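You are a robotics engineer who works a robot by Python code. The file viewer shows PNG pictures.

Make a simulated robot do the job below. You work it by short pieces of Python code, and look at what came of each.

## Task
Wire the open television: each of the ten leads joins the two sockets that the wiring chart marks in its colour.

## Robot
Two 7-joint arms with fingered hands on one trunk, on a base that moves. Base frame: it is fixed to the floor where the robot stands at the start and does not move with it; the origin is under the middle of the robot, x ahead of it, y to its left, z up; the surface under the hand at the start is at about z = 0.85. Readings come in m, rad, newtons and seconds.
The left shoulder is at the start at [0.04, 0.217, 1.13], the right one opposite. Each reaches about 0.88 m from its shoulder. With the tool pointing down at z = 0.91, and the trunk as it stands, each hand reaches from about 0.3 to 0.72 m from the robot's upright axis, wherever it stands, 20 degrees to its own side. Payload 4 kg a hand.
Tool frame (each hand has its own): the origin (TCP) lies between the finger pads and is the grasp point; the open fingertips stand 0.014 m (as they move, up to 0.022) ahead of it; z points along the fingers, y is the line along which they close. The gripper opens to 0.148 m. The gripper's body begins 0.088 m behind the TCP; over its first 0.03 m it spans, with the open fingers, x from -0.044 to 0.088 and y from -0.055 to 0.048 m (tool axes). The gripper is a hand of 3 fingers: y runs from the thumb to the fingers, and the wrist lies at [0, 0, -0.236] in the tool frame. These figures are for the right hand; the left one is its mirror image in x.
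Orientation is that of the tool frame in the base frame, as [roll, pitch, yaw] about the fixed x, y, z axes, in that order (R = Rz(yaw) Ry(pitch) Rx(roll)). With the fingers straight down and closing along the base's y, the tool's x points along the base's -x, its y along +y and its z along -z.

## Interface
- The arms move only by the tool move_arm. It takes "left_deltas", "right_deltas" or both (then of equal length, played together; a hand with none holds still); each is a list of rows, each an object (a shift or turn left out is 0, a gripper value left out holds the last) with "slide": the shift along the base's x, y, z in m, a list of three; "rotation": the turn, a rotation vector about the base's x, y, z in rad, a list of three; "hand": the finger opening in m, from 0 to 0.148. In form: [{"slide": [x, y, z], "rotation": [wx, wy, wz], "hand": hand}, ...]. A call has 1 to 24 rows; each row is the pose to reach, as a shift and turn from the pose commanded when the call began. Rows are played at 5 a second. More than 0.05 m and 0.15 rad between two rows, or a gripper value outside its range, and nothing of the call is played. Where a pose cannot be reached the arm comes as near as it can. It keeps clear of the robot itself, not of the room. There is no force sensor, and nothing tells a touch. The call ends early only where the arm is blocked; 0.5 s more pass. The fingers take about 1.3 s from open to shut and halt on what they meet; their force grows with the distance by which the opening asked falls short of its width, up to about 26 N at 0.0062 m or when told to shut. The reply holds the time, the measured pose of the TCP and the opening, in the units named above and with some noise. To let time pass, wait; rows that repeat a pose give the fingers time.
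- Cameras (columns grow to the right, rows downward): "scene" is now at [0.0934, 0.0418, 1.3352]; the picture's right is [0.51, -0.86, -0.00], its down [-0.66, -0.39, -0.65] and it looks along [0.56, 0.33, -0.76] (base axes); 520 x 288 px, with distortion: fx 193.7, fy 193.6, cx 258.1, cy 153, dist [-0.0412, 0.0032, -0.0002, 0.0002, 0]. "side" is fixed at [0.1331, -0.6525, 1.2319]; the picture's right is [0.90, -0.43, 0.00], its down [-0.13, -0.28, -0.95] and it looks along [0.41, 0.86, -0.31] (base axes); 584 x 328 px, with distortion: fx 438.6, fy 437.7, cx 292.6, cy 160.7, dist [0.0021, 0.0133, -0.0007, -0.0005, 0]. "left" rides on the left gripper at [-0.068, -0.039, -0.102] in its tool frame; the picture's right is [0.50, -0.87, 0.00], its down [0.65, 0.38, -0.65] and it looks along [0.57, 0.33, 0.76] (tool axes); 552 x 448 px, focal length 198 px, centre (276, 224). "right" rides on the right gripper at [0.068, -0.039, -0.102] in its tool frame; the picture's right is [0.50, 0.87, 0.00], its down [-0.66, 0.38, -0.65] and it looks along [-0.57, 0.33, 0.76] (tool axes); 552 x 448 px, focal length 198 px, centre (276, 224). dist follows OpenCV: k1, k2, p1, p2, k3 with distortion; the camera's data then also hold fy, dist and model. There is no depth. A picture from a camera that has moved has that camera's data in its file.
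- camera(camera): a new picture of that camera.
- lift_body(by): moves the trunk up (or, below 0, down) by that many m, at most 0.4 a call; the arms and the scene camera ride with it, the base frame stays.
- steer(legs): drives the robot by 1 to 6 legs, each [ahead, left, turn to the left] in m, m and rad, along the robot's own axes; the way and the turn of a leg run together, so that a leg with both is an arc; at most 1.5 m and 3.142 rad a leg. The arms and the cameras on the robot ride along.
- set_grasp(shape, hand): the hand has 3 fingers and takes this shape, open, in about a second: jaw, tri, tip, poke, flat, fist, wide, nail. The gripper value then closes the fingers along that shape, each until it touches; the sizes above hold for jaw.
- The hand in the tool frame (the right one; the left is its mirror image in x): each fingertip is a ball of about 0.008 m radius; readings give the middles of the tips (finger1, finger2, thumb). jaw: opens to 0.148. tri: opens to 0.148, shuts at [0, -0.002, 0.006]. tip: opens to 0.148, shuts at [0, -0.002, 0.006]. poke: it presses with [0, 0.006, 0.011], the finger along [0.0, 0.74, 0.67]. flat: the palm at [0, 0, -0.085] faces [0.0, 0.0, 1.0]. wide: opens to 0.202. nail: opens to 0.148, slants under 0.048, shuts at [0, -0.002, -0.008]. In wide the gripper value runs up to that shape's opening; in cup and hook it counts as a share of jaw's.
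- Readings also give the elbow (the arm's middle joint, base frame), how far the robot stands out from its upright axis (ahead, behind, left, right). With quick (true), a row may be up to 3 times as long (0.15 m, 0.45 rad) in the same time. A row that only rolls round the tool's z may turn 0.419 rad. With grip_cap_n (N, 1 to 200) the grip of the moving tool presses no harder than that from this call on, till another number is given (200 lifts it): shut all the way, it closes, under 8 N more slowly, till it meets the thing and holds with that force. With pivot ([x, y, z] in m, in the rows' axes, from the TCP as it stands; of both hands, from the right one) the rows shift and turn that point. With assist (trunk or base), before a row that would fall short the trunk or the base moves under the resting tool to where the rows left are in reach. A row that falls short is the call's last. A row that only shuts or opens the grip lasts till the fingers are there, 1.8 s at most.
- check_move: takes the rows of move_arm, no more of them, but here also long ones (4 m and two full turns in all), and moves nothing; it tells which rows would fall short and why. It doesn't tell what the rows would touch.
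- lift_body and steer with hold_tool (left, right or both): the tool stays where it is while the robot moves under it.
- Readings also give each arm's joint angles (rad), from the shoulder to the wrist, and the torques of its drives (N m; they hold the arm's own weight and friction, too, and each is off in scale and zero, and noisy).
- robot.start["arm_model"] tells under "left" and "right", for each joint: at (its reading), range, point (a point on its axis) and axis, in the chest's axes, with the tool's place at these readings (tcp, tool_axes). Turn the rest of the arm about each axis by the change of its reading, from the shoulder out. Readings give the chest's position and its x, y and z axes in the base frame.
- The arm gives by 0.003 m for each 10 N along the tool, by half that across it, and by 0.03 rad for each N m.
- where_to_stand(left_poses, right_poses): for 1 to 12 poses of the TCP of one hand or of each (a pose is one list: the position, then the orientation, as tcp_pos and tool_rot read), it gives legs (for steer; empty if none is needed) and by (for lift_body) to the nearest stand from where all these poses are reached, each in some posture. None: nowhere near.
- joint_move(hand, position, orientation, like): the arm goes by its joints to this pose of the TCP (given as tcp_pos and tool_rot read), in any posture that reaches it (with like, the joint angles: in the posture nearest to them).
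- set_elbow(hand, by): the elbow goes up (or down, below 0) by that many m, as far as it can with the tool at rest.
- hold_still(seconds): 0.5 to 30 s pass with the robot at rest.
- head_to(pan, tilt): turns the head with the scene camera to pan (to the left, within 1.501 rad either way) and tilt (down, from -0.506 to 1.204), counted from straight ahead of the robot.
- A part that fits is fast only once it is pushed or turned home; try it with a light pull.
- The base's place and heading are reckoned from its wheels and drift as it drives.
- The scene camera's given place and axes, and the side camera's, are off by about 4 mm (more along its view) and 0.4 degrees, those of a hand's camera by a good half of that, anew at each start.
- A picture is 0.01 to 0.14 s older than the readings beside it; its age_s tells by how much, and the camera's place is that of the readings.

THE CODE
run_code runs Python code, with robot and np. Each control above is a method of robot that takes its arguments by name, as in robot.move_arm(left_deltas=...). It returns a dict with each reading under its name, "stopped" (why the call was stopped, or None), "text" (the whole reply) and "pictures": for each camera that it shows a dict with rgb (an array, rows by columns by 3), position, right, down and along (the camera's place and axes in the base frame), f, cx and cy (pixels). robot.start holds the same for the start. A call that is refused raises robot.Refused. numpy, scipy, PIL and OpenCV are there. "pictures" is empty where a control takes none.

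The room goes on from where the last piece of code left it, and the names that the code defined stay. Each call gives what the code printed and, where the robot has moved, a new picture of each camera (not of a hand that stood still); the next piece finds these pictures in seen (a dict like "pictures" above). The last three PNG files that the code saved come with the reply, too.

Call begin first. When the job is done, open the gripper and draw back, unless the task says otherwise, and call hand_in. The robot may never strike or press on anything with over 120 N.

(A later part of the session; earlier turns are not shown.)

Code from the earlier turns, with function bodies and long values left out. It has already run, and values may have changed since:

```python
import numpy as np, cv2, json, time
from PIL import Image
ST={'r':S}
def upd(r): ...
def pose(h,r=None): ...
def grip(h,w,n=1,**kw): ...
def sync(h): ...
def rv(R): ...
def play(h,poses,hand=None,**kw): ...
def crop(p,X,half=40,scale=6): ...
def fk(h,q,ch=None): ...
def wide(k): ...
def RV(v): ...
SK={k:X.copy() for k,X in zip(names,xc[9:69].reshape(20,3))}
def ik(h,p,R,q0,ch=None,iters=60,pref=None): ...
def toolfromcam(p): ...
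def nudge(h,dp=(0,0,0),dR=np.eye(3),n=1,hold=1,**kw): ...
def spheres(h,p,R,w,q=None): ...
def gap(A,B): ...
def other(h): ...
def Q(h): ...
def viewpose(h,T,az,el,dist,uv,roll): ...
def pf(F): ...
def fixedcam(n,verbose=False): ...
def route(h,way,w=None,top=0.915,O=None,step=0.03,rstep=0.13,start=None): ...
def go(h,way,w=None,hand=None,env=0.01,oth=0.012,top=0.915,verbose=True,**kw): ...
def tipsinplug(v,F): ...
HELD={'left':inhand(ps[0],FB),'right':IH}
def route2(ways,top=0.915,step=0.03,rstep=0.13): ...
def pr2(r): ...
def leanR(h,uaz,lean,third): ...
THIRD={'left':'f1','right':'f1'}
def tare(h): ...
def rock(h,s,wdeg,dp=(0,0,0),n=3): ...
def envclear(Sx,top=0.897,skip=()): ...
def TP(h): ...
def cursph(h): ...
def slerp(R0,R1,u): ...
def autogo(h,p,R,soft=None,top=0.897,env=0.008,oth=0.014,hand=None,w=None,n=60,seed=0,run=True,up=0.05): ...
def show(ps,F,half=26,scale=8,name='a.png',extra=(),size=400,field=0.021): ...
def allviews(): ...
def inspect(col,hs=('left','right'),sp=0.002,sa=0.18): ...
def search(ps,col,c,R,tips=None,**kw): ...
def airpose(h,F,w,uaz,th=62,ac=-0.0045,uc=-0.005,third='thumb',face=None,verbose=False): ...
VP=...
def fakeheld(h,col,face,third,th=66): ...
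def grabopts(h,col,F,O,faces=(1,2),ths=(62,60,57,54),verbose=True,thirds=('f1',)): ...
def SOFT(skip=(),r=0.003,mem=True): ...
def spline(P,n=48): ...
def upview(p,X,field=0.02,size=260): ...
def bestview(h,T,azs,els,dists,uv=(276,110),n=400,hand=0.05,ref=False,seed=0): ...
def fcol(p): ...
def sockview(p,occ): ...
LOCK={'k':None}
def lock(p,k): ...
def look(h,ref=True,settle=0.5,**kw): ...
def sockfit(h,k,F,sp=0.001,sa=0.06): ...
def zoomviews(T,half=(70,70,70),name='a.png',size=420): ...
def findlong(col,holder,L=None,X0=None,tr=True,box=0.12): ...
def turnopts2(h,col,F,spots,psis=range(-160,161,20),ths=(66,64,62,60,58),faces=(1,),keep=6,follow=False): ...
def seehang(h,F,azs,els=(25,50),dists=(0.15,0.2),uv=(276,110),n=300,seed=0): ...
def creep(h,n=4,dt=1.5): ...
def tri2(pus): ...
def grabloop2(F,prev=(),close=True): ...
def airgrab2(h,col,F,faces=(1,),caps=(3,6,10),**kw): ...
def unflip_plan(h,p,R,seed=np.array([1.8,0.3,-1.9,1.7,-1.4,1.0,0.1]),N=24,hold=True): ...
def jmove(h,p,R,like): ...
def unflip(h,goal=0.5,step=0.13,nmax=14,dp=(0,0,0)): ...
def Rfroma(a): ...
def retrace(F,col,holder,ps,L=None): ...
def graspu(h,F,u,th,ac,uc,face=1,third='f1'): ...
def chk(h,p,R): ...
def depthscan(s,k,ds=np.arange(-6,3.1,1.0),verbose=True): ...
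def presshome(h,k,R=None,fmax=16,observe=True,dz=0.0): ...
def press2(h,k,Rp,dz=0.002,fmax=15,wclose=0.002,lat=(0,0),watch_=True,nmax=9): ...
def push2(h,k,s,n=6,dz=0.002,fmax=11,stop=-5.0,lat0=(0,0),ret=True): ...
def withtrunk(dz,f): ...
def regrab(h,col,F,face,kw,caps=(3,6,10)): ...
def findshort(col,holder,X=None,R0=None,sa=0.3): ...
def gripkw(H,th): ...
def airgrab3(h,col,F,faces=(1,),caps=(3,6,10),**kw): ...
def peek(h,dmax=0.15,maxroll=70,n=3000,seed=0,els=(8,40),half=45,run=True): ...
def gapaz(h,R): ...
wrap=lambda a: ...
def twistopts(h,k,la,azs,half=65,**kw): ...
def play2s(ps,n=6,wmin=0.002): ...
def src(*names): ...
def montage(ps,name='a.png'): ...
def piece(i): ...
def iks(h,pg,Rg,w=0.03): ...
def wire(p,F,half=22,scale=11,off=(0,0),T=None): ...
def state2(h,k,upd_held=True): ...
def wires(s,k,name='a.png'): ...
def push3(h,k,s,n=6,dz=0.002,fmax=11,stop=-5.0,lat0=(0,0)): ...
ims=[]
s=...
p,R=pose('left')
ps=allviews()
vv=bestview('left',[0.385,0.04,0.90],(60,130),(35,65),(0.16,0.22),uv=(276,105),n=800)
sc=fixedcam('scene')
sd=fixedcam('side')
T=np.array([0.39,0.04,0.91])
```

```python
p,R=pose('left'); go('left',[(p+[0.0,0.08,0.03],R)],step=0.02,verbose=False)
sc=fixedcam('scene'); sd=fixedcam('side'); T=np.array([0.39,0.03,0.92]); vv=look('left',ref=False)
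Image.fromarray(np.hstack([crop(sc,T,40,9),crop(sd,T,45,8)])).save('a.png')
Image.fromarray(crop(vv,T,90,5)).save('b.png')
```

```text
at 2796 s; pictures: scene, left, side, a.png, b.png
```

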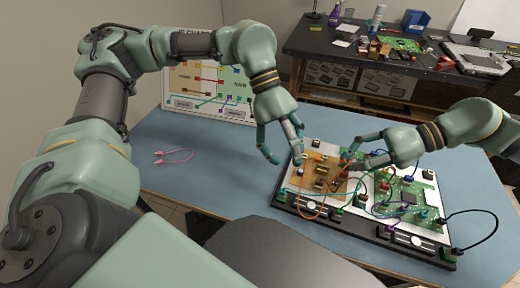

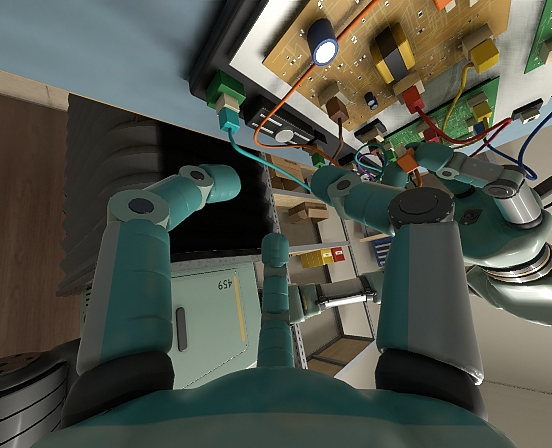

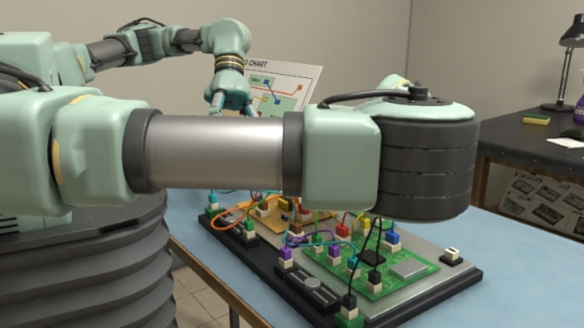

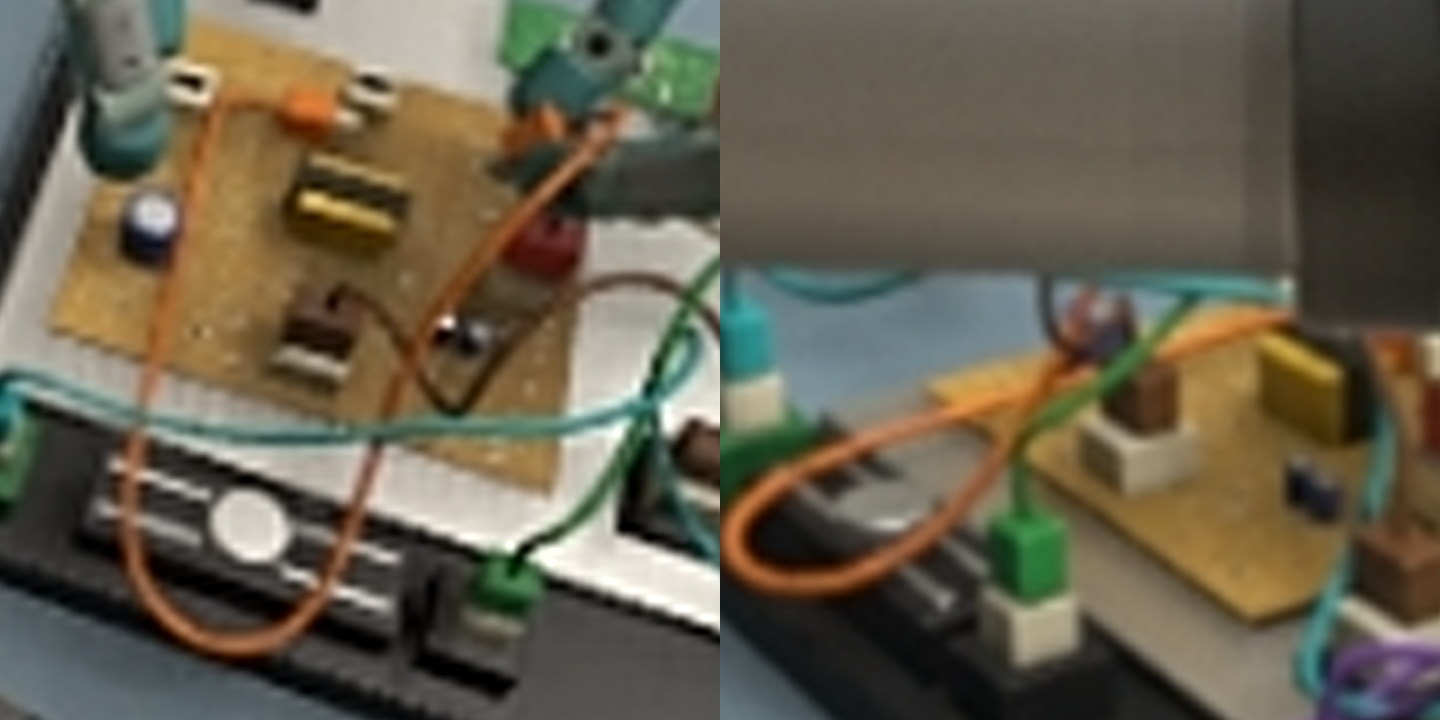

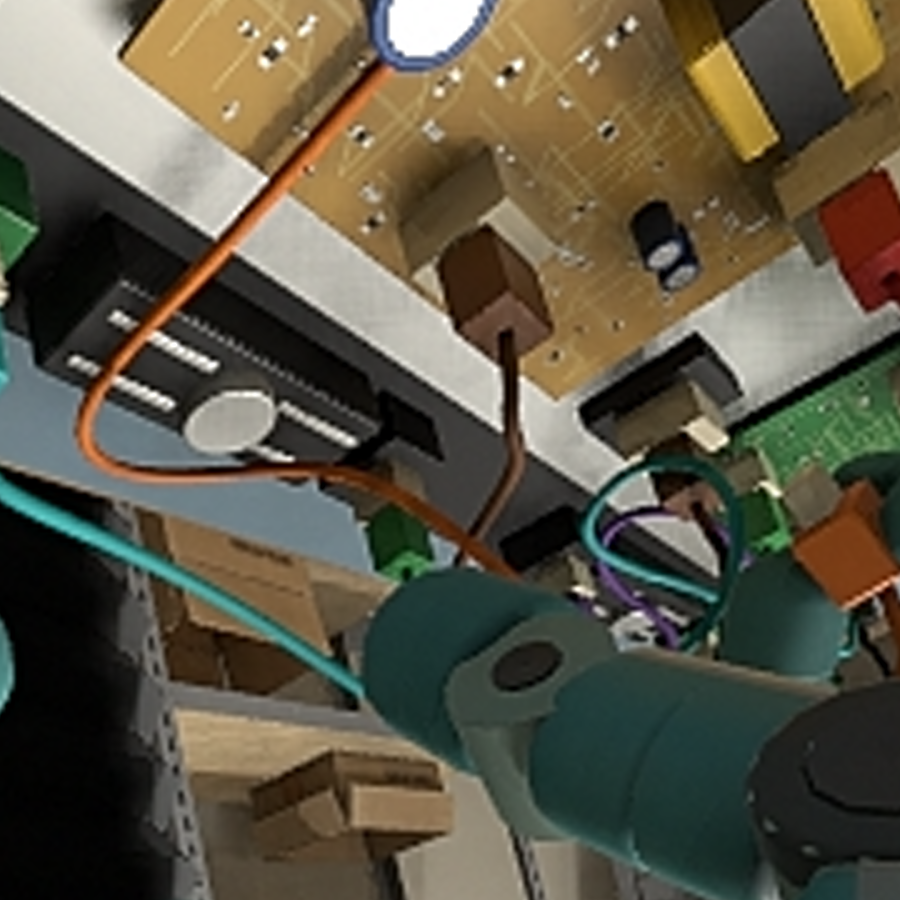

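```python
autogo('left',np.array([0.40,0.36,1.10]),VP['left'][1],soft=SOFT(),hand=0.05)
tare('right'); ims=[]
for P,lean,uaz in (([0.47,0.03,1.01],45,-68),([0.485,0.085,1.04],38,-72),([0.49,0.12,1.08],32,-76)):
    go('right',[(np.array(P),leanR('right',uaz,lean,'f1'))],step=0.01,rstep=0.05,top=0.9,verbose=False)
    sc=fixedcam('scene'); ims.append(crop(sc,np.array([0.42,0.05,0.93]),52,5)); print(ST['r']['right_width'],np.round(np.hypot(*TP('right')[:,:2].T)*1000,1))
Image.fromarray(np.hstack(ims)).save('a.png')
```

```text
autogo left try 0 env 0.094 oth 0.106 [ 2.08  1.33 -1.62  1.74 -1.62  2.07 -0.57] 9
0.0065 [ 4.8 13.2 10.9]
0.0062 [ 4.8 13.2 10.9]
0.0062 [ 4.8 13.2 10.9]
at 2806 s; pictures: scene, right, left, side, a.png
```

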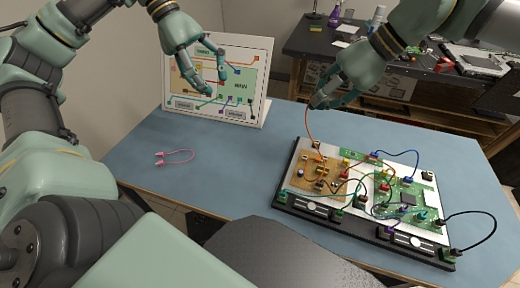

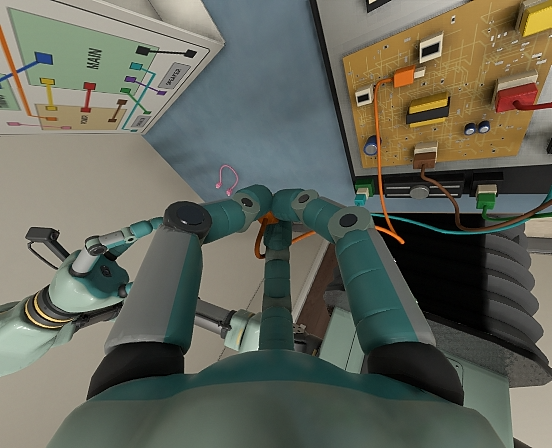

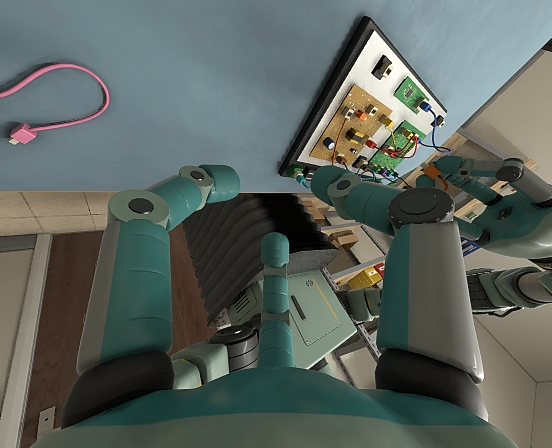

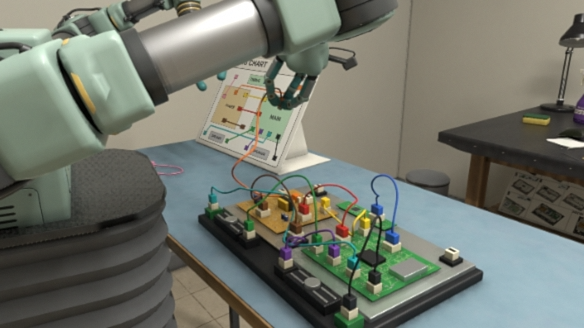

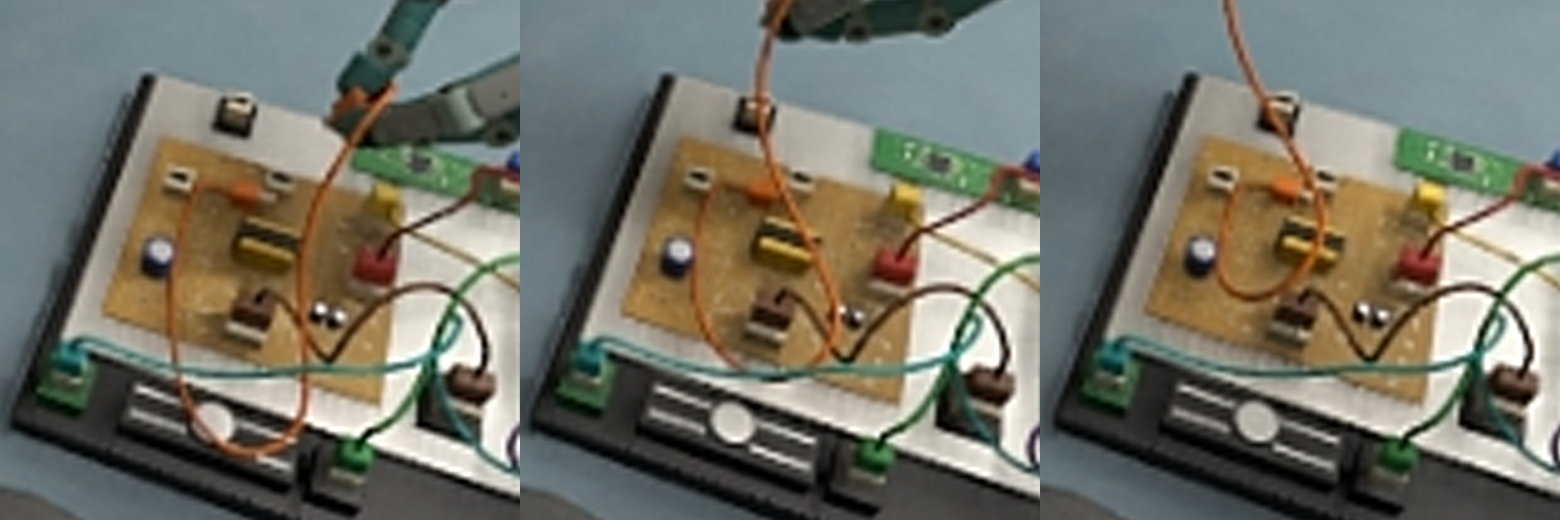

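```python
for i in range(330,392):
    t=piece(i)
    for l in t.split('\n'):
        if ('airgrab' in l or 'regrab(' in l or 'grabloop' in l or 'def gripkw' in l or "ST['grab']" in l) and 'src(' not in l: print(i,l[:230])
print(TP('right')*1000)
```

```text
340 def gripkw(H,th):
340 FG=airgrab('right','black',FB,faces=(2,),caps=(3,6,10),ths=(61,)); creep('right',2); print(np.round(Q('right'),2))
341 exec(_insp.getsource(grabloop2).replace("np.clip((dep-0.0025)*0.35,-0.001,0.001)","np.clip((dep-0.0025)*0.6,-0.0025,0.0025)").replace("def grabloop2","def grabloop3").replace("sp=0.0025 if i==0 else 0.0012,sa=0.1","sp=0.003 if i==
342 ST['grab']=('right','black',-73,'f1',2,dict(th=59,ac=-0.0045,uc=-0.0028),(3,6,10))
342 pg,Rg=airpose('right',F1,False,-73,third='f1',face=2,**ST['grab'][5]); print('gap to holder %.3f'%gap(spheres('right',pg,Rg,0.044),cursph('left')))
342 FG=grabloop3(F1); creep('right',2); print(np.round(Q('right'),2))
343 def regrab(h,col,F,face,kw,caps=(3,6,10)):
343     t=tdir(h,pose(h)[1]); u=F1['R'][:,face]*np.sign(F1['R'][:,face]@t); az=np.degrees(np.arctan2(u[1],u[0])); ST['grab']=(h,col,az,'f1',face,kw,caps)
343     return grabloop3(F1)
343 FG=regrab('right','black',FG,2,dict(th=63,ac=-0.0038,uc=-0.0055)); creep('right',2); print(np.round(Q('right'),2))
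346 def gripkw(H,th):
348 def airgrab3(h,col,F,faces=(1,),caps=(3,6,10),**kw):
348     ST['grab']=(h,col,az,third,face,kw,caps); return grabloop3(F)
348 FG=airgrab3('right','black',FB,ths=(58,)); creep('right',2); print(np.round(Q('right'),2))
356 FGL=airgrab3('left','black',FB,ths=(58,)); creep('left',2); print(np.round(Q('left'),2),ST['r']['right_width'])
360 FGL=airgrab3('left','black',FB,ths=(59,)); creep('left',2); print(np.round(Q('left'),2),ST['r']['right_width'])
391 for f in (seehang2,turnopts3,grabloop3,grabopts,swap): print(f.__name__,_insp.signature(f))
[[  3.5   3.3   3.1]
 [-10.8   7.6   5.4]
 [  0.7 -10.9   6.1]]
at 2806 s; pictures: none, as the robot has not moved
```

```python
go('right',[(np.array([0.47,0.12,1.16]),leanR('right',-82,22,'f1'))],step=0.01,rstep=0.05,verbose=False)
r=robot.lift_body(by=0.13); upd(r); sync('left'); sync('right'); print(ST['r']['chest position'],pose('right')[0]); creep('right',1)
sc=fixedcam('scene'); sd=fixedcam('side'); T=np.array([0.47,0.09,0.95]); im0=np.hstack([crop(sc,T,50,5),crop(sd,T,50,5)])
way=[(np.array([0.45,0.11,1.37]),leanR('right',-86,16,'f1')),(np.array([0.41,0.13,1.435]),leanR('right',-90,12,'f1'))]
r=route('right',way,step=0.01,rstep=0.05); print(r['ok'],r['lim'],r['oth'],np.round(r['q'],2)); Image.fromarray(im0).save('a.png')
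```

```text
[0.0058, 0.0021, 1.2645] [0.4713 0.1196 1.2892]
   w 0.0062 r [ 4.8 13.2 10.9]
True 0.22409746985211673 0.2174959785776463 [ 2.5  -0.18 -1.84  0.78 -1.27  2.19 -0.25]
at 2812 s; pictures: scene, right, left, side, a.png
```

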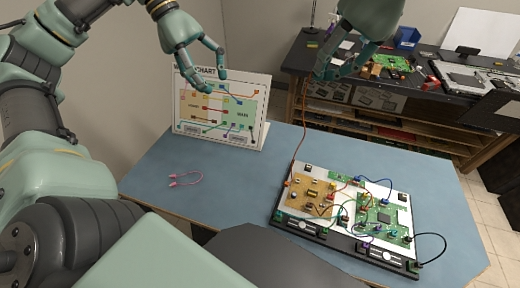

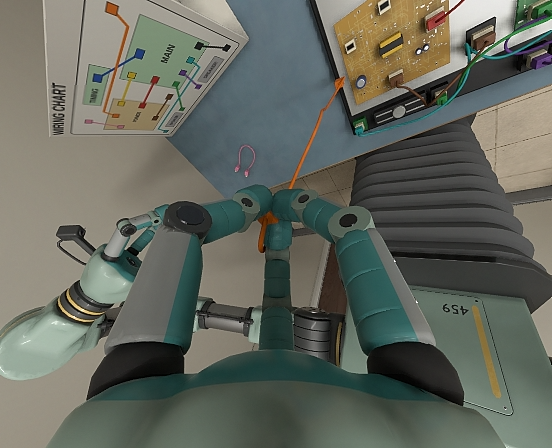

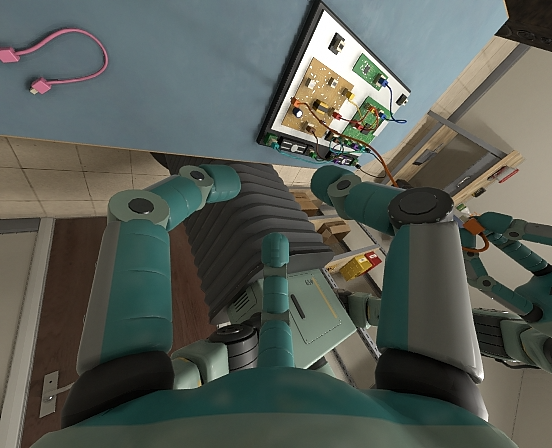

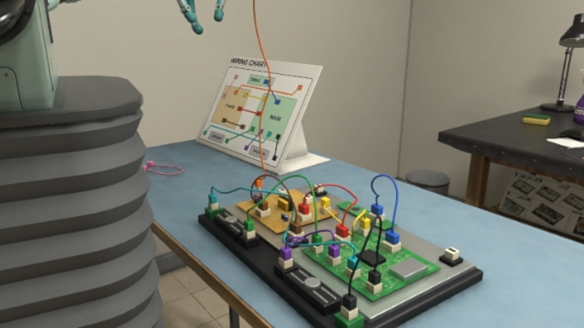

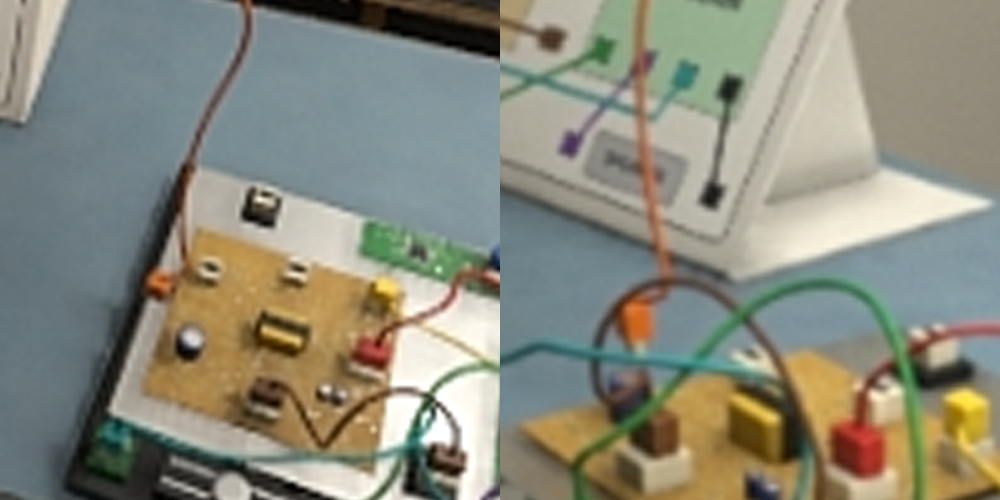

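```python
go('right',way,step=0.008,rstep=0.04); creep('right',1)
autogo('left',np.array([0.42,0.31,1.10]),VP['left'][1],soft=SOFT(),hand=0.05)
upd(robot.hold_still(seconds=8))
FB,ps=findlong('orange','right')
print('Y az %.0f'%np.degrees(np.arctan2(FB['R'][1,1],FB['R'][0,1])),np.round(Q('left'),2))
op=grabopts('left','orange',FB,cursph('right'),faces=(1,),ths=(66,62,60,58,56))
```

```text
route right ok True env 0.349 oth 0.217 lim 0.22 [ 2.5  -0.18 -1.84  0.78 -1.27  2.19 -0.25] 21
   w 0.0062 r [ 4.8 13.2 10.9]
autogo left try 0 env 0.174 oth 0.234 [ 1.77  1.31 -1.68  1.93 -1.54  1.55 -0.32] 5
c [0.3725 0.162  1.0514] a [ 0.033 -0.002 -0.999] Y [ 0.033 -0.999  0.003] q [0.81 0.8  0.65] sd [0.4 0.6 0.4 1.9 1.2 1.5] s [72. 72. 72.]
vox 0.88 Z az -178 rel [-0.035  0.032 -0.384] 3
cord cost 0.35 len 0.430 [[-0.0, 0.0, 8.0], [4.0, -7.0, 28.0], [8.0, -11.0, 56.0], [8.0, -5.0, 101.0], [14.0, -8.0, 146.0], [24.0, -19.0, 185.0], [27.0, -23.0, 218.0], [22.0, -18.0, 257.0], [14.0, -8.0, 308.0], [10.0, -2.0, 357.0], [15.0, -5.0, 390.0], [29.0, -19.0, 396.0]]
Y az -88 [ 1.73  1.31 -1.63  1.93 -1.56  1.55 -0.32]
  opt face 1 92 f1 th 58 cord 0.008 oth 0.172 env 0.139 soft 0.134 lim 0.21
at 2831 s; pictures: scene, right, left, side, a.png
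```

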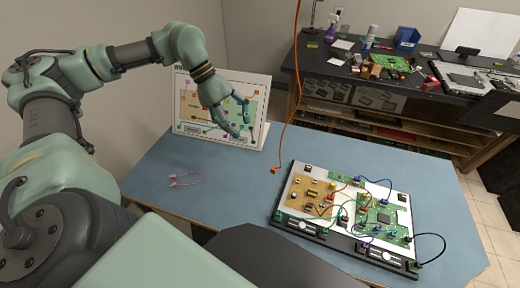

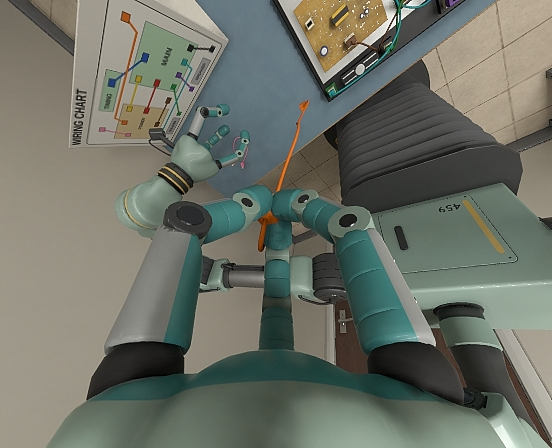

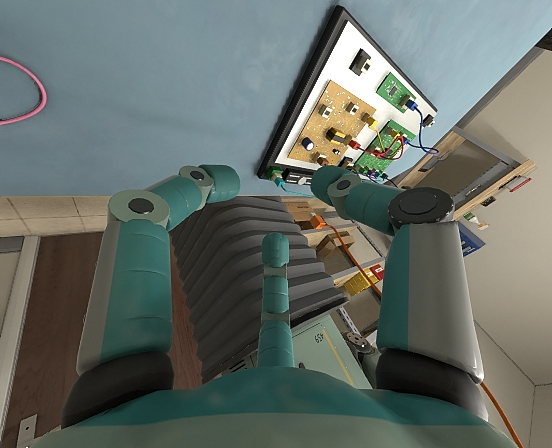

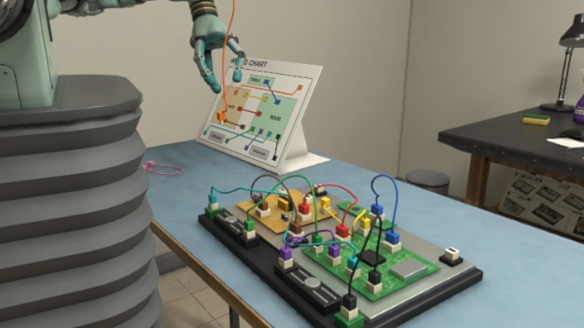

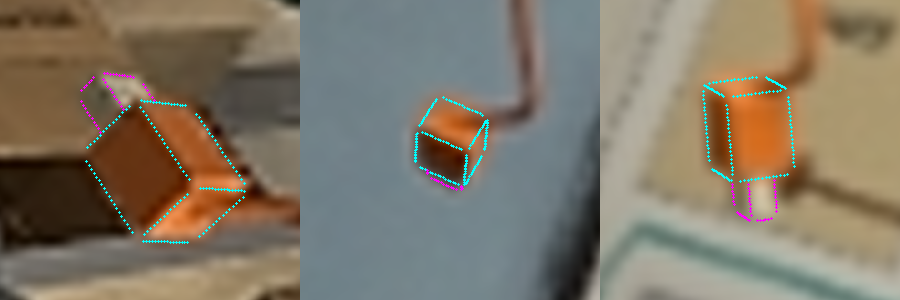

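```python
cab=np.c_[FB['cab'][:-6],np.full(42,0.002)]
for th in (58,60,62,64,66):
    kw=dict(th=th,ac=-0.0052,uc=-0.0056); pg,Rg=airpose('left',FB,False,92,third='f1',face=1,**kw); print(th,round(min(gap(spheres('left',pg,Rg,ww),cab) for ww in (0.044,0.018)),4),iks('left',pg,Rg))
def grabloop4(F):
    h,col,az,third,face,kw,caps=ST['grab']; w=wide(col); grip(h,0.044,grip_cap_n=3)
    for i in range(5):
        v=look(h); pt,Rt=toolfromcam(v); c0=F['c']
        F1=search([v],col,c0,F['R'],sp=0.003 if i==0 else 0.0012,sa=0.2 if i==0 else 0.1,tries=2)
        d=F1['c']-v['position']; d/=np.linalg.norm(d); mv_=F1['c']-c0; lat=mv_-d*(mv_@d); rot=np.degrees(np.linalg.norm(rv(F1['R']@F['R'].T)))
        dep=mv_@d; F=dict(F1,c=c0+lat+d*np.clip((dep-0.0025)*0.6,-0.0025,0.0025),R=slerp(F['R'],F1['R'],0.5))
        ST['F']=F; pg,Rg=airpose(h,F,w,az,third=third,face=face,**kw); e=pg-pt; er=np.degrees(rv(Rg@Rt.T))
        print('   ref',v['nref'],'q',np.round(F1['q'],2),'lat %.1f rot %.0f'%(np.linalg.norm(lat)*1000,rot),'1view depth %.1f'%(dep*1000),'moved',np.round((F['c']-c0)*1000,1),'err',np.round(e*1000,1),np.round(er,1))
        if F1['q'][0]<0.5: show([v],F1); raise RuntimeError('poor fit')
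        if np.linalg.norm(er)>(25 if i==0 else 14): show([v],F); raise RuntimeError('plug has turned')
        if i>0 and np.linalg.norm(F['c']-c0)>0.005: show([v],F); raise RuntimeError('plug is pushed')
        if np.linalg.norm(e)<0.0012 and np.linalg.norm(er)<4: break
        sync(h); nudge(h,e,RV(np.radians(er)),n=max(2,int(np.linalg.norm(e)/0.003)),hold=2)
    else: show([v],F); raise RuntimeError('not settled')
    show([v],F); return F
kw=dict(th=59,ac=-0.0052,uc=-0.0056); pg,Rg=airpose('left',FB,False,92,third='f1',face=1,**kw); pre=pg+[0,0.06,0.015]
r=route('left',[(pre,Rg),(pg+(pre-pg)*0.6+[0,0,0.012],Rg),(pg+(pre-pg)*0.15,Rg)],0.05,0.897,step=0.012,rstep=0.07); q=Q('left'); q6=[]
for pp,RR in r['ps']: q,e=ik('left',pp,RR,q,iters=25); q6.append(q[5])
print(r['ok'],r['lim'],np.round(r['q'],2),min(q6))
```

```text
58 0.005 (np.float64(0.2), array([ 1.6 ,  1.13, -1.64,  2.31, -1.72,  1.17,  0.3 ]), np.float64(0.139), np.float64(0.134))
60 0.0015 (np.float64(0.2), array([ 1.63,  1.11, -1.66,  2.32, -1.74,  1.2 ,  0.32]), np.float64(0.14), np.float64(0.134))
62 -0.0018 (np.float64(0.19), array([ 1.65,  1.09, -1.67,  2.32, -1.77,  1.23,  0.35]), np.float64(0.141), np.float64(0.133))
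64 -0.0046 (np.float64(0.19), array([ 1.67,  1.07, -1.68,  2.32, -1.8 ,  1.27,  0.37]), np.float64(0.142), np.float64(0.133))
66 -0.0056 (np.float64(0.19), array([ 1.68,  1.05, -1.68,  2.33, -1.82,  1.3 ,  0.39]), np.float64(0.142), np.float64(0.133))
True 0.20813883604516015 [ 1.61  1.15 -1.64  2.31 -1.71  1.2   0.27] 1.2030699297291176
at 2831 s; pictures: none, as the robot has not moved
```

```python
kw=dict(th=58,ac=-0.0054,uc=-0.0054); pg,Rg=airpose('left',FB,False,92,third='f1',face=1,**kw); pre=pg+[0,0.06,0.015]
go('left',[(pre,Rg),(pg+(pre-pg)*0.6+[0,0,0.012],Rg),(pg+(pre-pg)*0.15,Rg)],hand=0.05,top=0.897,step=0.012,rstep=0.07)
THIRD['left']='f1'; ST['grab']=('left','orange',92,'f1',1,kw,(3,6,10)); FGL=grabloop4(FB)
sd=fixedcam('side'); sc=fixedcam('scene'); print(np.round(FGL['c'],4))
F3=search([look('left',ref=False),sc,sd],'orange',FGL['c'],FGL['R'],sp=0.0015,sa=0.05,tries=2,ef=dict(freecam=0.0005)); pf(F3)
```

```text
route left ok True env 0.145 oth 0.174 lim 0.21 [ 1.6   1.16 -1.64  2.3  -1.7   1.18  0.25] 15
   ref 1 q [0.74] lat 0.6 rot 3 1view depth 1.5 moved [-0.   0.8  0.1] err [-0.5 -7.1 -4.5] [ 0.7  1.2 -2.4]
   ref 0 q [0.73] lat 1.1 rot 4 1view depth 0.5 moved [ 1.3 -0.   1. ] err [1.6 2.1 1.2] [-0.6  2.1  3. ]
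   ref 0 q [0.71] lat 0.8 rot 1 1view depth 1.4 moved [ 0.9  0.5 -0.2] err [-0.2 -1.   0.5] [-0.1  0.5 -0.6]
[0.3746 0.1632 1.0523]
c [0.373  0.1615 1.051 ] a [-0.021  0.004 -1.   ] Y [ 0.023 -1.    -0.004] q [0.7  0.76 0.4 ] sd [0.4 0.5 0.4 0.7 0.6 0.8] s [132. 132.]
at 2840 s; pictures: scene, left, side, a.png
```

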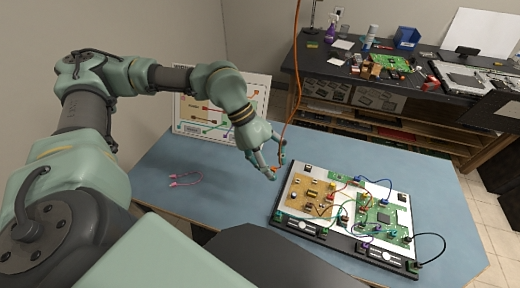

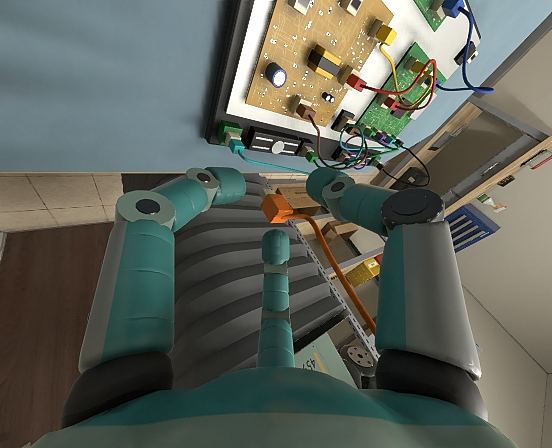

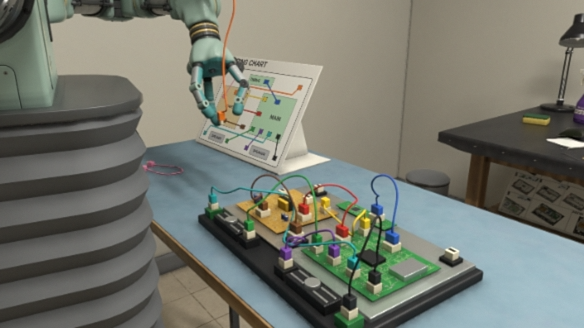

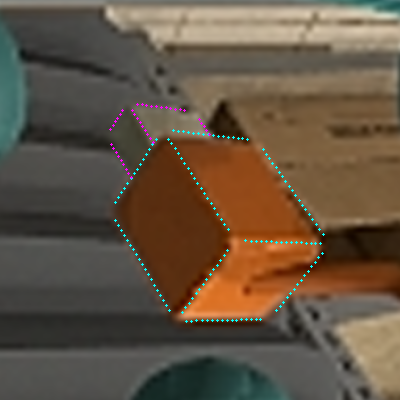

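```python
nudge('left',[-0.0009,-0.0009,-0.0007],n=1,hold=2); ims=[]
def rr(h): return np.round(np.hypot(*TP(h)[:,:2].T)*1000,1)
for w_ in (0.026,0.020,0.016,0.0125,0.009):
    grip('left',w_,n=3,grip_cap_n=10); print(w_,ST['r']['left_width'],rr('left'),np.round(TP('left')[:,2]*1000,1)); ims.append(crop(look('left',ref=False,settle=0),FGL['c'],30,5))
Image.fromarray(np.hstack(ims)).save('a.png')
```

```text
0.026 0.0244 [20.2 19.1 20. ] [5.5 5.7 5.8]
0.02 0.0204 [13.4 13.  16.4] [4.1 3.2 3.8]
0.016 0.0175 [12.7 13.2 15.2] [3.8 5.1 5.4]
0.0125 0.0162 [ 9.8 12.4 15.2] [3.7 4.7 5.4]
0.009 0.0164 [ 9.8 12.4 12.9] [3.7 4.7 4.6]
at 2847 s; pictures: scene, left, side, a.png
```

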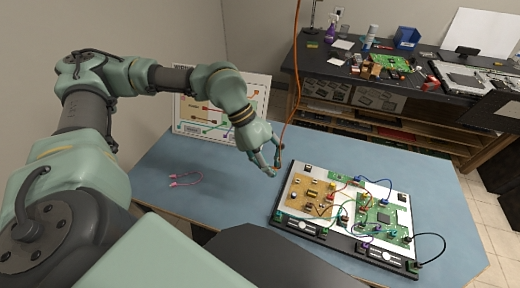

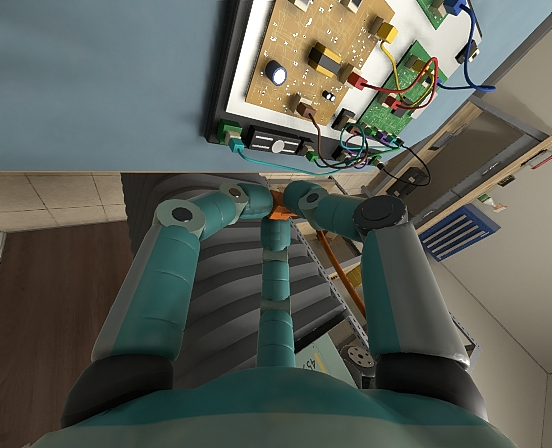

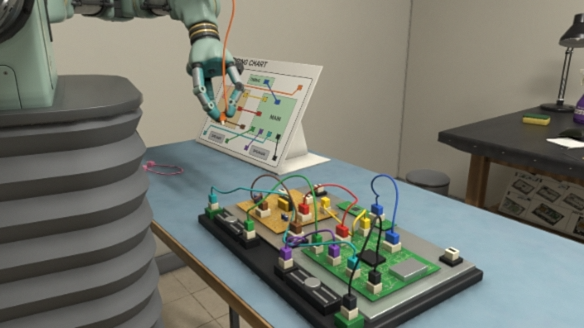

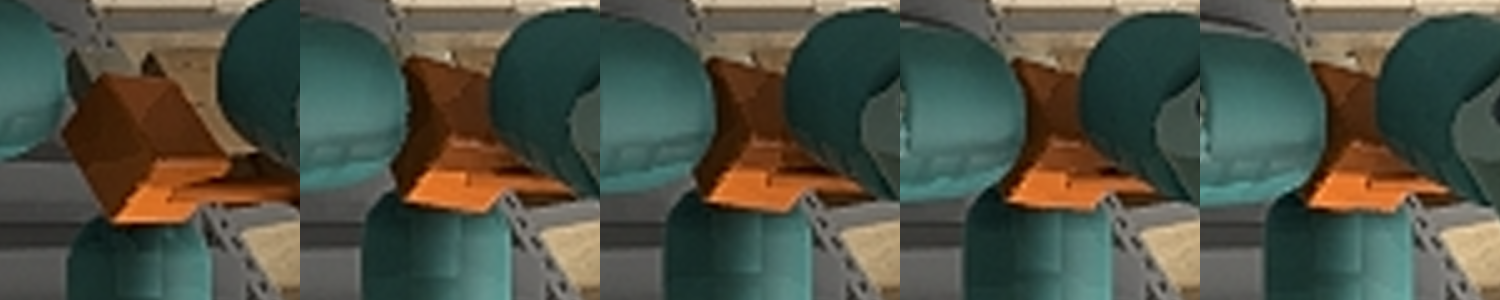

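```python
HELD['left']=fakeheld('left','orange',1,'f1',70)[0]; creep('left',3)
pL,RL=pose('left')
W={'left':[(pL+[0.005,0.01,0.012],RL),(np.array([0.41,0.25,1.11]),leanR('left',92,28,'f1')),(np.array([0.43,0.30,1.16]),leanR('left',94,25,'f1')),(np.array([0.43,0.30,1.19]),leanR('left',95,25,'f1'))],
   'right':[(np.array([0.41,0.13,1.42]),leanR('right',-90,12,'f1')),(np.array([0.42,0.12,1.36]),leanR('right',-90,14,'f1')),(np.array([0.43,0.13,1.26]),leanR('right',-88,18,'f1')),(np.array([0.43,0.15,1.19]),leanR('right',-85,20,'f1'))]}
r=route2(W,step=0.012,rstep=0.08); pr2(r); assert r['ok'] and r['oth']>0.012 and r['dist']<0.39
play2s(r['ps'],n=8); print(np.round(Q('left'),2),np.round(Q('right'),2))
peek('right',dmax=0.17,maxroll=35,half=35,els=(5,35))
inspect('orange',hs=('left',),sp=0.0025,sa=0.25); creep('left',1); creep('right',1)
```

```text
w 0.016 r [10.  12.4 12.9]
   w 0.016 r [10.  12.4 12.9]
   w 0.0161 r [11.3 12.4 12.9]
route2 True None {'left': np.float64(0.135), 'right': np.float64(0.26)} oth 0.111 dist 0.369 {'left': [1.98, 1.19, -1.65, 1.85, -1.6, 1.83, -0.3], 'right': [2.07, 0.04, -1.77, 1.54, -1.32, 1.28, 0.42]}
8 0.0142 0.0062 {'left': [10.7, 12.1, 12.9], 'right': [4.8, 13.2, 10.9]}
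16 0.0152 0.0062 {'left': [11.3, 12.1, 12.9], 'right': [4.9, 13.2, 10.9]}
24 0.0156 0.0061 {'left': [9.8, 11.2, 12.9], 'right': [4.9, 13.2, 10.9]}
32 0.0156 0.0061 {'left': [9.8, 11.2, 12.9], 'right': [4.9, 13.2, 10.9]}
[ 1.98  1.19 -1.65  1.85 -1.6   1.82 -0.3 ] [ 2.07  0.05 -1.76  1.55 -1.34  1.29  0.42]
peek [-85.46  20.96   0.12] [0.38  0.249 1.138] [ 2.04 -0.13 -1.82  1.78 -1.76  0.83  0.9 ]
left q [0.71 0.67] [92, 70] [205. 211. 207.] tips [[0.0, 11.3, -1.3], [-6.3, -3.0, -10.8], [-5.3, -3.0, 10.5]] theta 70 moved [-3.9  1.1 -0.2] [ 3.6  0.4 -0.5]
   w 0.0156 r [ 9.8 11.2 12.9]
   w 0.0061 r [ 4.9 13.2 10.9]
at 2867 s; pictures: scene, right, left, side, a.png
```

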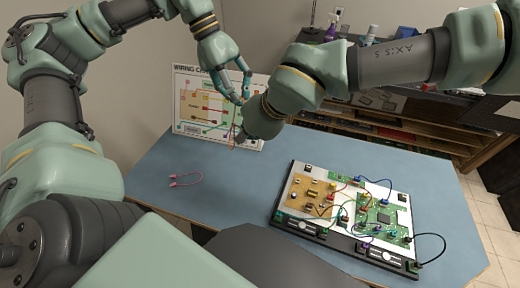

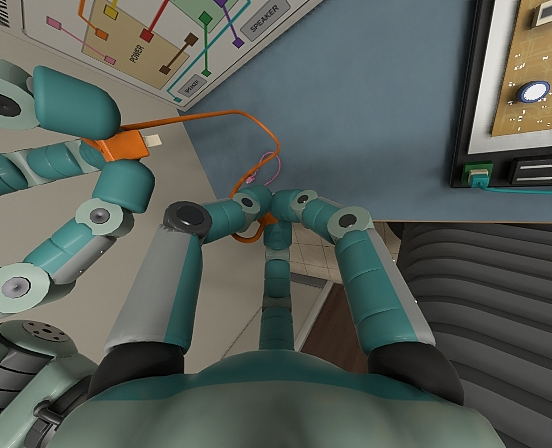

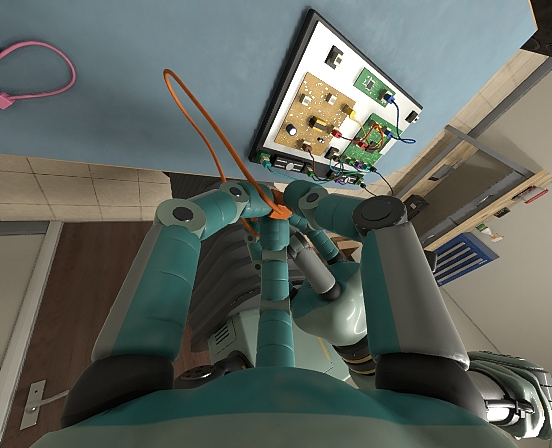

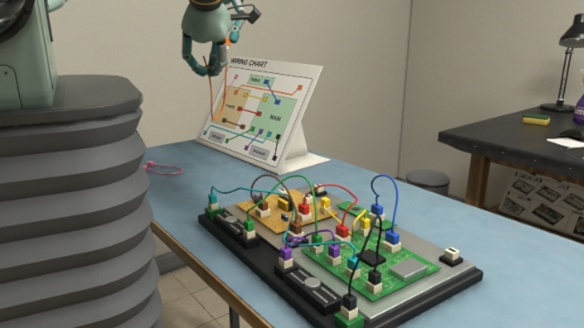

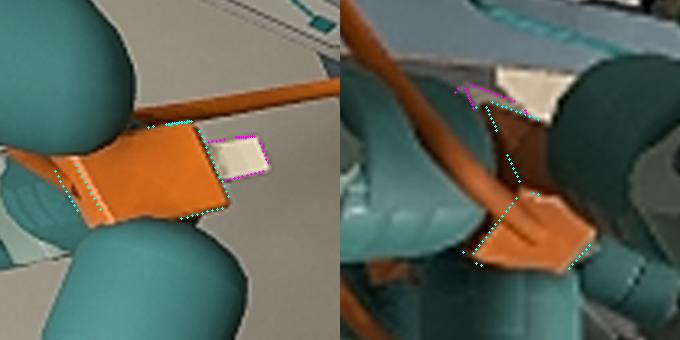

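```python
W={'left':[None,(np.array([0.43,0.29,1.26]),leanR('left',100,20,'f1')),(np.array([0.42,0.25,1.36]),leanR('left',105,14,'f1')),(np.array([0.42,0.19,1.43]),leanR('left',108,10,'f1'))],
   'right':[(np.array([0.43,0.14,1.17]),leanR('right',-85,20,'f1')),(np.array([0.43,0.14,1.12]),leanR('right',-80,24,'f1')),(np.array([0.425,0.15,1.07]),leanR('right',-70,28,'f1')),(np.array([0.425,0.17,1.035]),leanR('right',-66,28,'f1'))]}
r=route2(W,step=0.012,rstep=0.08); pr2(r); assert r['ok'] and r['oth']>0.012 and r['dist']<0.40
play2s(r['ps'],n=10); print(np.round(Q('left'),2),np.round(Q('right'),2))
_=zoomviews((0.42,0.18,1.15),(110,130,150))
```

```text
route2 True None {'left': np.float64(0.221), 'right': np.float64(0.105)} oth 0.027 dist 0.396 {'left': [2.49, 0.6, -1.73, 1.38, -1.73, 2.43, -0.21], 'right': [1.72, 0.02, -1.85, 1.52, -1.37, 1.05, 0.08]}
10 0.0156 0.0061 {'left': [9.8, 11.2, 12.9], 'right': [4.9, 13.2, 10.9]}
20 0.0156 0.0063 {'left': [9.8, 11.2, 12.9], 'right': [4.9, 13.2, 10.9]}
30 0.0156 0.0063 {'left': [9.8, 11.2, 12.9], 'right': [4.9, 13.2, 10.9]}
40 0.0156 0.0063 {'left': [9.8, 11.2, 12.9], 'right': [4.9, 13.2, 10.9]}
[ 2.49  0.61 -1.72  1.4  -1.72  2.42 -0.2 ] [ 1.72  0.03 -1.84  1.52 -1.4   1.06  0.1 ]
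at 2877 s; pictures: scene, right, left, side, a.png
```

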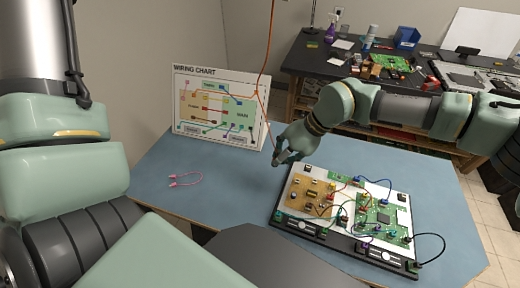

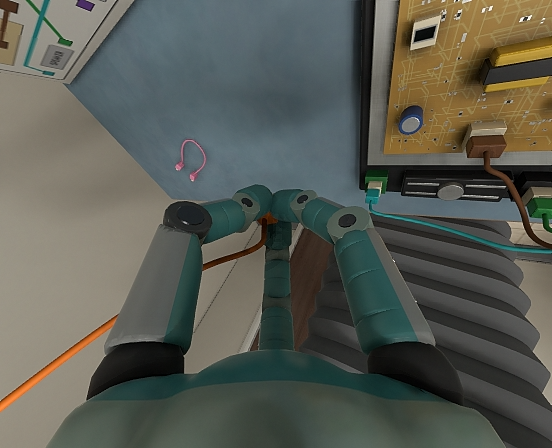

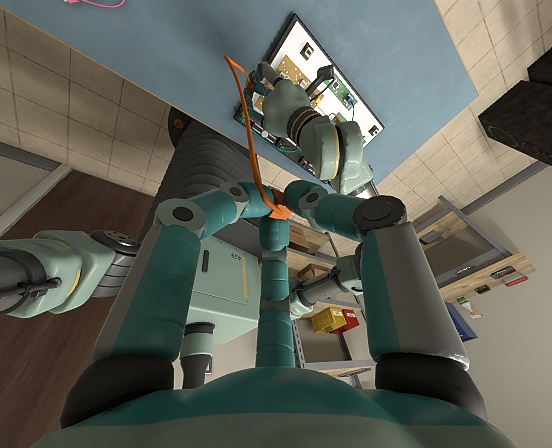

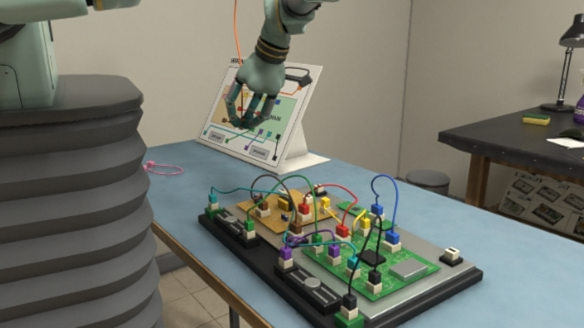

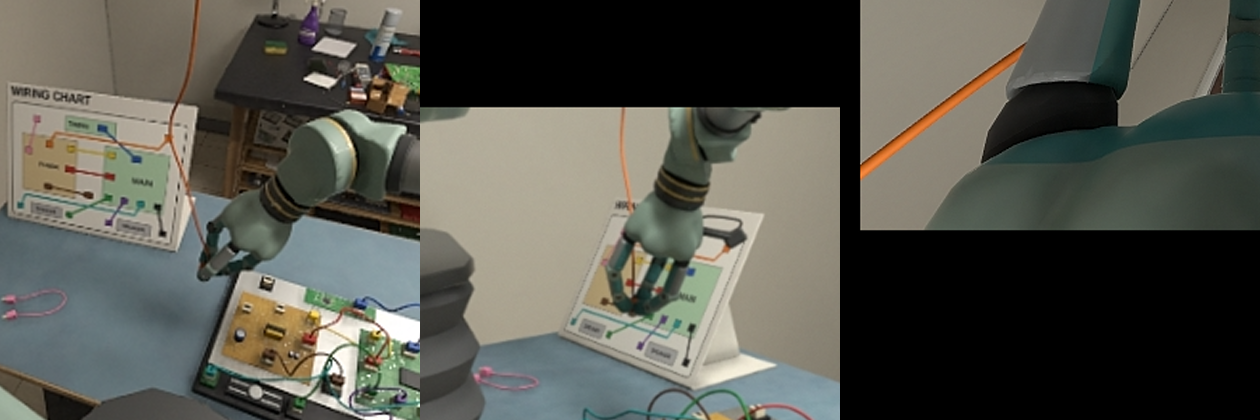

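```python
go('left',[(np.array([0.42,0.19,1.455]),leanR('left',108,10,'f1'))],step=0.008,verbose=False)
grip('right',0.05); HELD['right']=None; p,R=pose('right')
go('right',[(p+[0.02,-0.05,0.012],R)],step=0.012,verbose=False); upd(robot.hold_still(seconds=9))
FB,ps=findlong('orange','left')
print('Y az %.0f'%np.degrees(np.arctan2(FB['R'][1,1],FB['R'][0,1])),np.round(Q('right'),2),rr('left'))
op=grabopts('right','orange',FB,cursph('left'),faces=(1,),ths=(66,62,60,58,56))
```

```text
c [0.4164 0.1822 1.0342] a [-0.165 -0.78  -0.604] Y [ 0.664  0.365 -0.652] q [0.54 0.24 0.43] sd [0.5 0.6 0.5 1.5 2.2 1.9] s [45. 45. 44.]
vox 0.54 Z az -35 rel [-0.001 -0.007 -0.422] 3
cord cost 0.45 len 0.492 [[1.0, 6.0, 5.0], [-3.0, 2.0, 35.0], [-3.0, -7.0, 83.0], [10.0, 3.0, 132.0], [19.0, 13.0, 182.0], [21.0, 15.0, 228.0], [23.0, 12.0, 264.0], [27.0, 11.0, 301.0], [32.0, 19.0, 346.0], [35.0, 39.0, 391.0], [30.0, 48.0, 423.0], [12.0, 18.0, 432.0]]
Y az 29 [ 1.74  0.15 -1.84  1.57 -1.38  1.1  -0.01] [ 9.8 11.2 12.9]
  opt face 1 29 f1 no ik
  opt face 1 -151 f1 cord in the way -0.001
at 2892 s; pictures: scene, right, left, side, a.png
```

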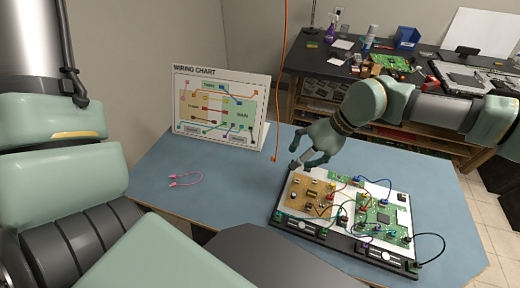

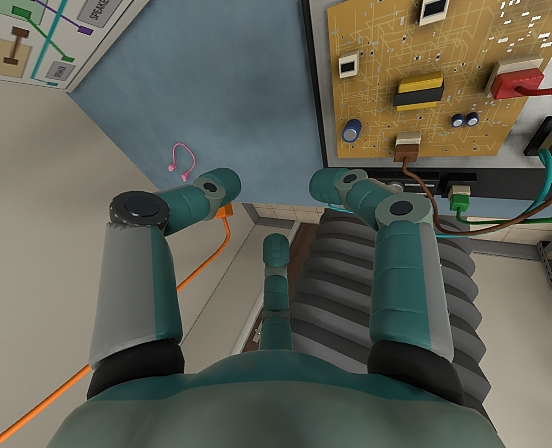

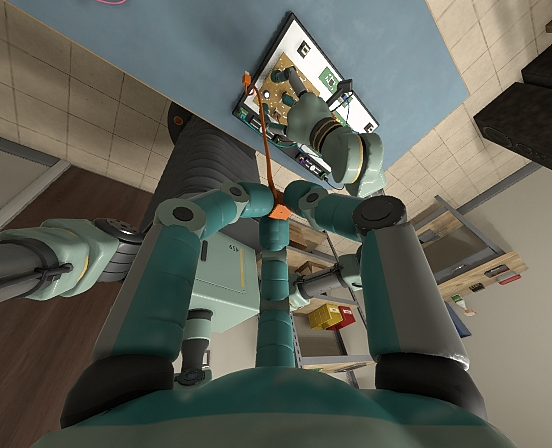

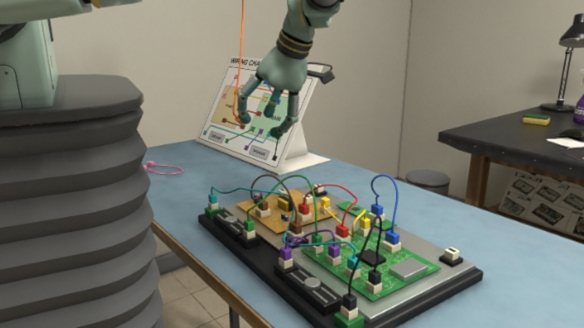

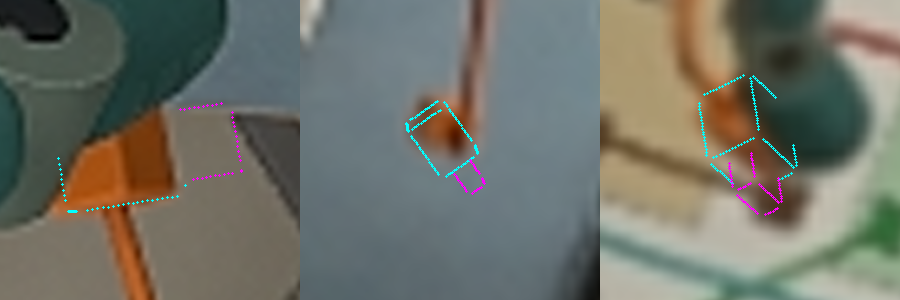

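```python
def minq6(h,ps):
    q=Q(h); m=9
    for pp,RR in ps: q,e=ik(h,pp,RR,q,iters=25); m=min(m,q[5])
    return m
def seehang3(h,X,cab,azs,els=(25,50),dists=(0.14,0.2),n=400,seed=0,q6=0.62):
    rng=np.random.default_rng(seed); q0=Q(h); sh=fk(h,q0)[2][1]; soft=np.vstack([SOFT(),np.c_[cab,np.full(len(cab),0.008)],[np.r_[X,0.02]]]); O=np.vstack([cursph(other(h)),soft]); C=[]; p0,R0=pose(h)
    for i in range(n*10):
        a=(rng.uniform(*azs),rng.uniform(*els),rng.uniform(*dists)); uv=(rng.uniform(120,430),rng.uniform(60,135)); p,R=viewpose(h,X,*a,uv,rng.uniform(-180,180))
        if 0.3<np.linalg.norm(p-0.236*R[:,2]-sh)<0.625 and R[2,2]<-0.45: C.append((a[2]+0.03*np.linalg.norm(rv(R@R0.T)),p,R,a))
    for sc,p,R,a in sorted(C,key=lambda c:c[0])[:n]:
        Sx=spheres(h,p,R,0.05)
        if envclear(Sx).min()<0.015 or gap(Sx,O)<0.012: continue
        out=lambda x:x+(x-X)*[1,1,0]/np.linalg.norm((x-X)[:2])*0.04
        for way in ([(p,R)],[(out(p0),R0),(out(p),R),(p,R)]):
            r=route(h,way,0.05,0.915,O,0.02,0.1)
            if r['ok'] and r['env']>0.01 and r['oth']>0.004 and r['lim']>0.12 and minq6(h,r['ps'])>q6:
                sync(h); play(h,r['ps']+[r['ps'][-1]],0.05); print(np.round(a,2),np.round(Q(h),2)); return look(h)
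    raise RuntimeError('no view')
X=tri2([(ps[1],(226,205)),(ps[2],(273,158)),(ps[0],(247,79))]); print(X)
cab=spline([X+[0.012,0.018,0.43],X+[0.0,0.0,0.2],X+[-0.008,-0.008,0.04],X])
VS=[]
for azs,els in (((-125,-75),(15,50)),((-50,0),(25,60))):
    try: VS.append(seehang3('right',X,cab,azs,els))
    except RuntimeError as e: print(azs,e)
Image.fromarray(np.hstack([crop(v_,X,40,7) for v_ in VS])).save('a.png')
```

```text
[0.4209 0.1825 1.0341]
[-84.01  35.67   0.14] [ 1.89  0.09 -1.93  1.97 -1.61  0.88  0.82]
[-29.91  35.74   0.14] [ 1.81 -0.1  -1.98  1.21 -1.28  1.77 -1.02]
at 2897 s; pictures: scene, right, side, a.png
```

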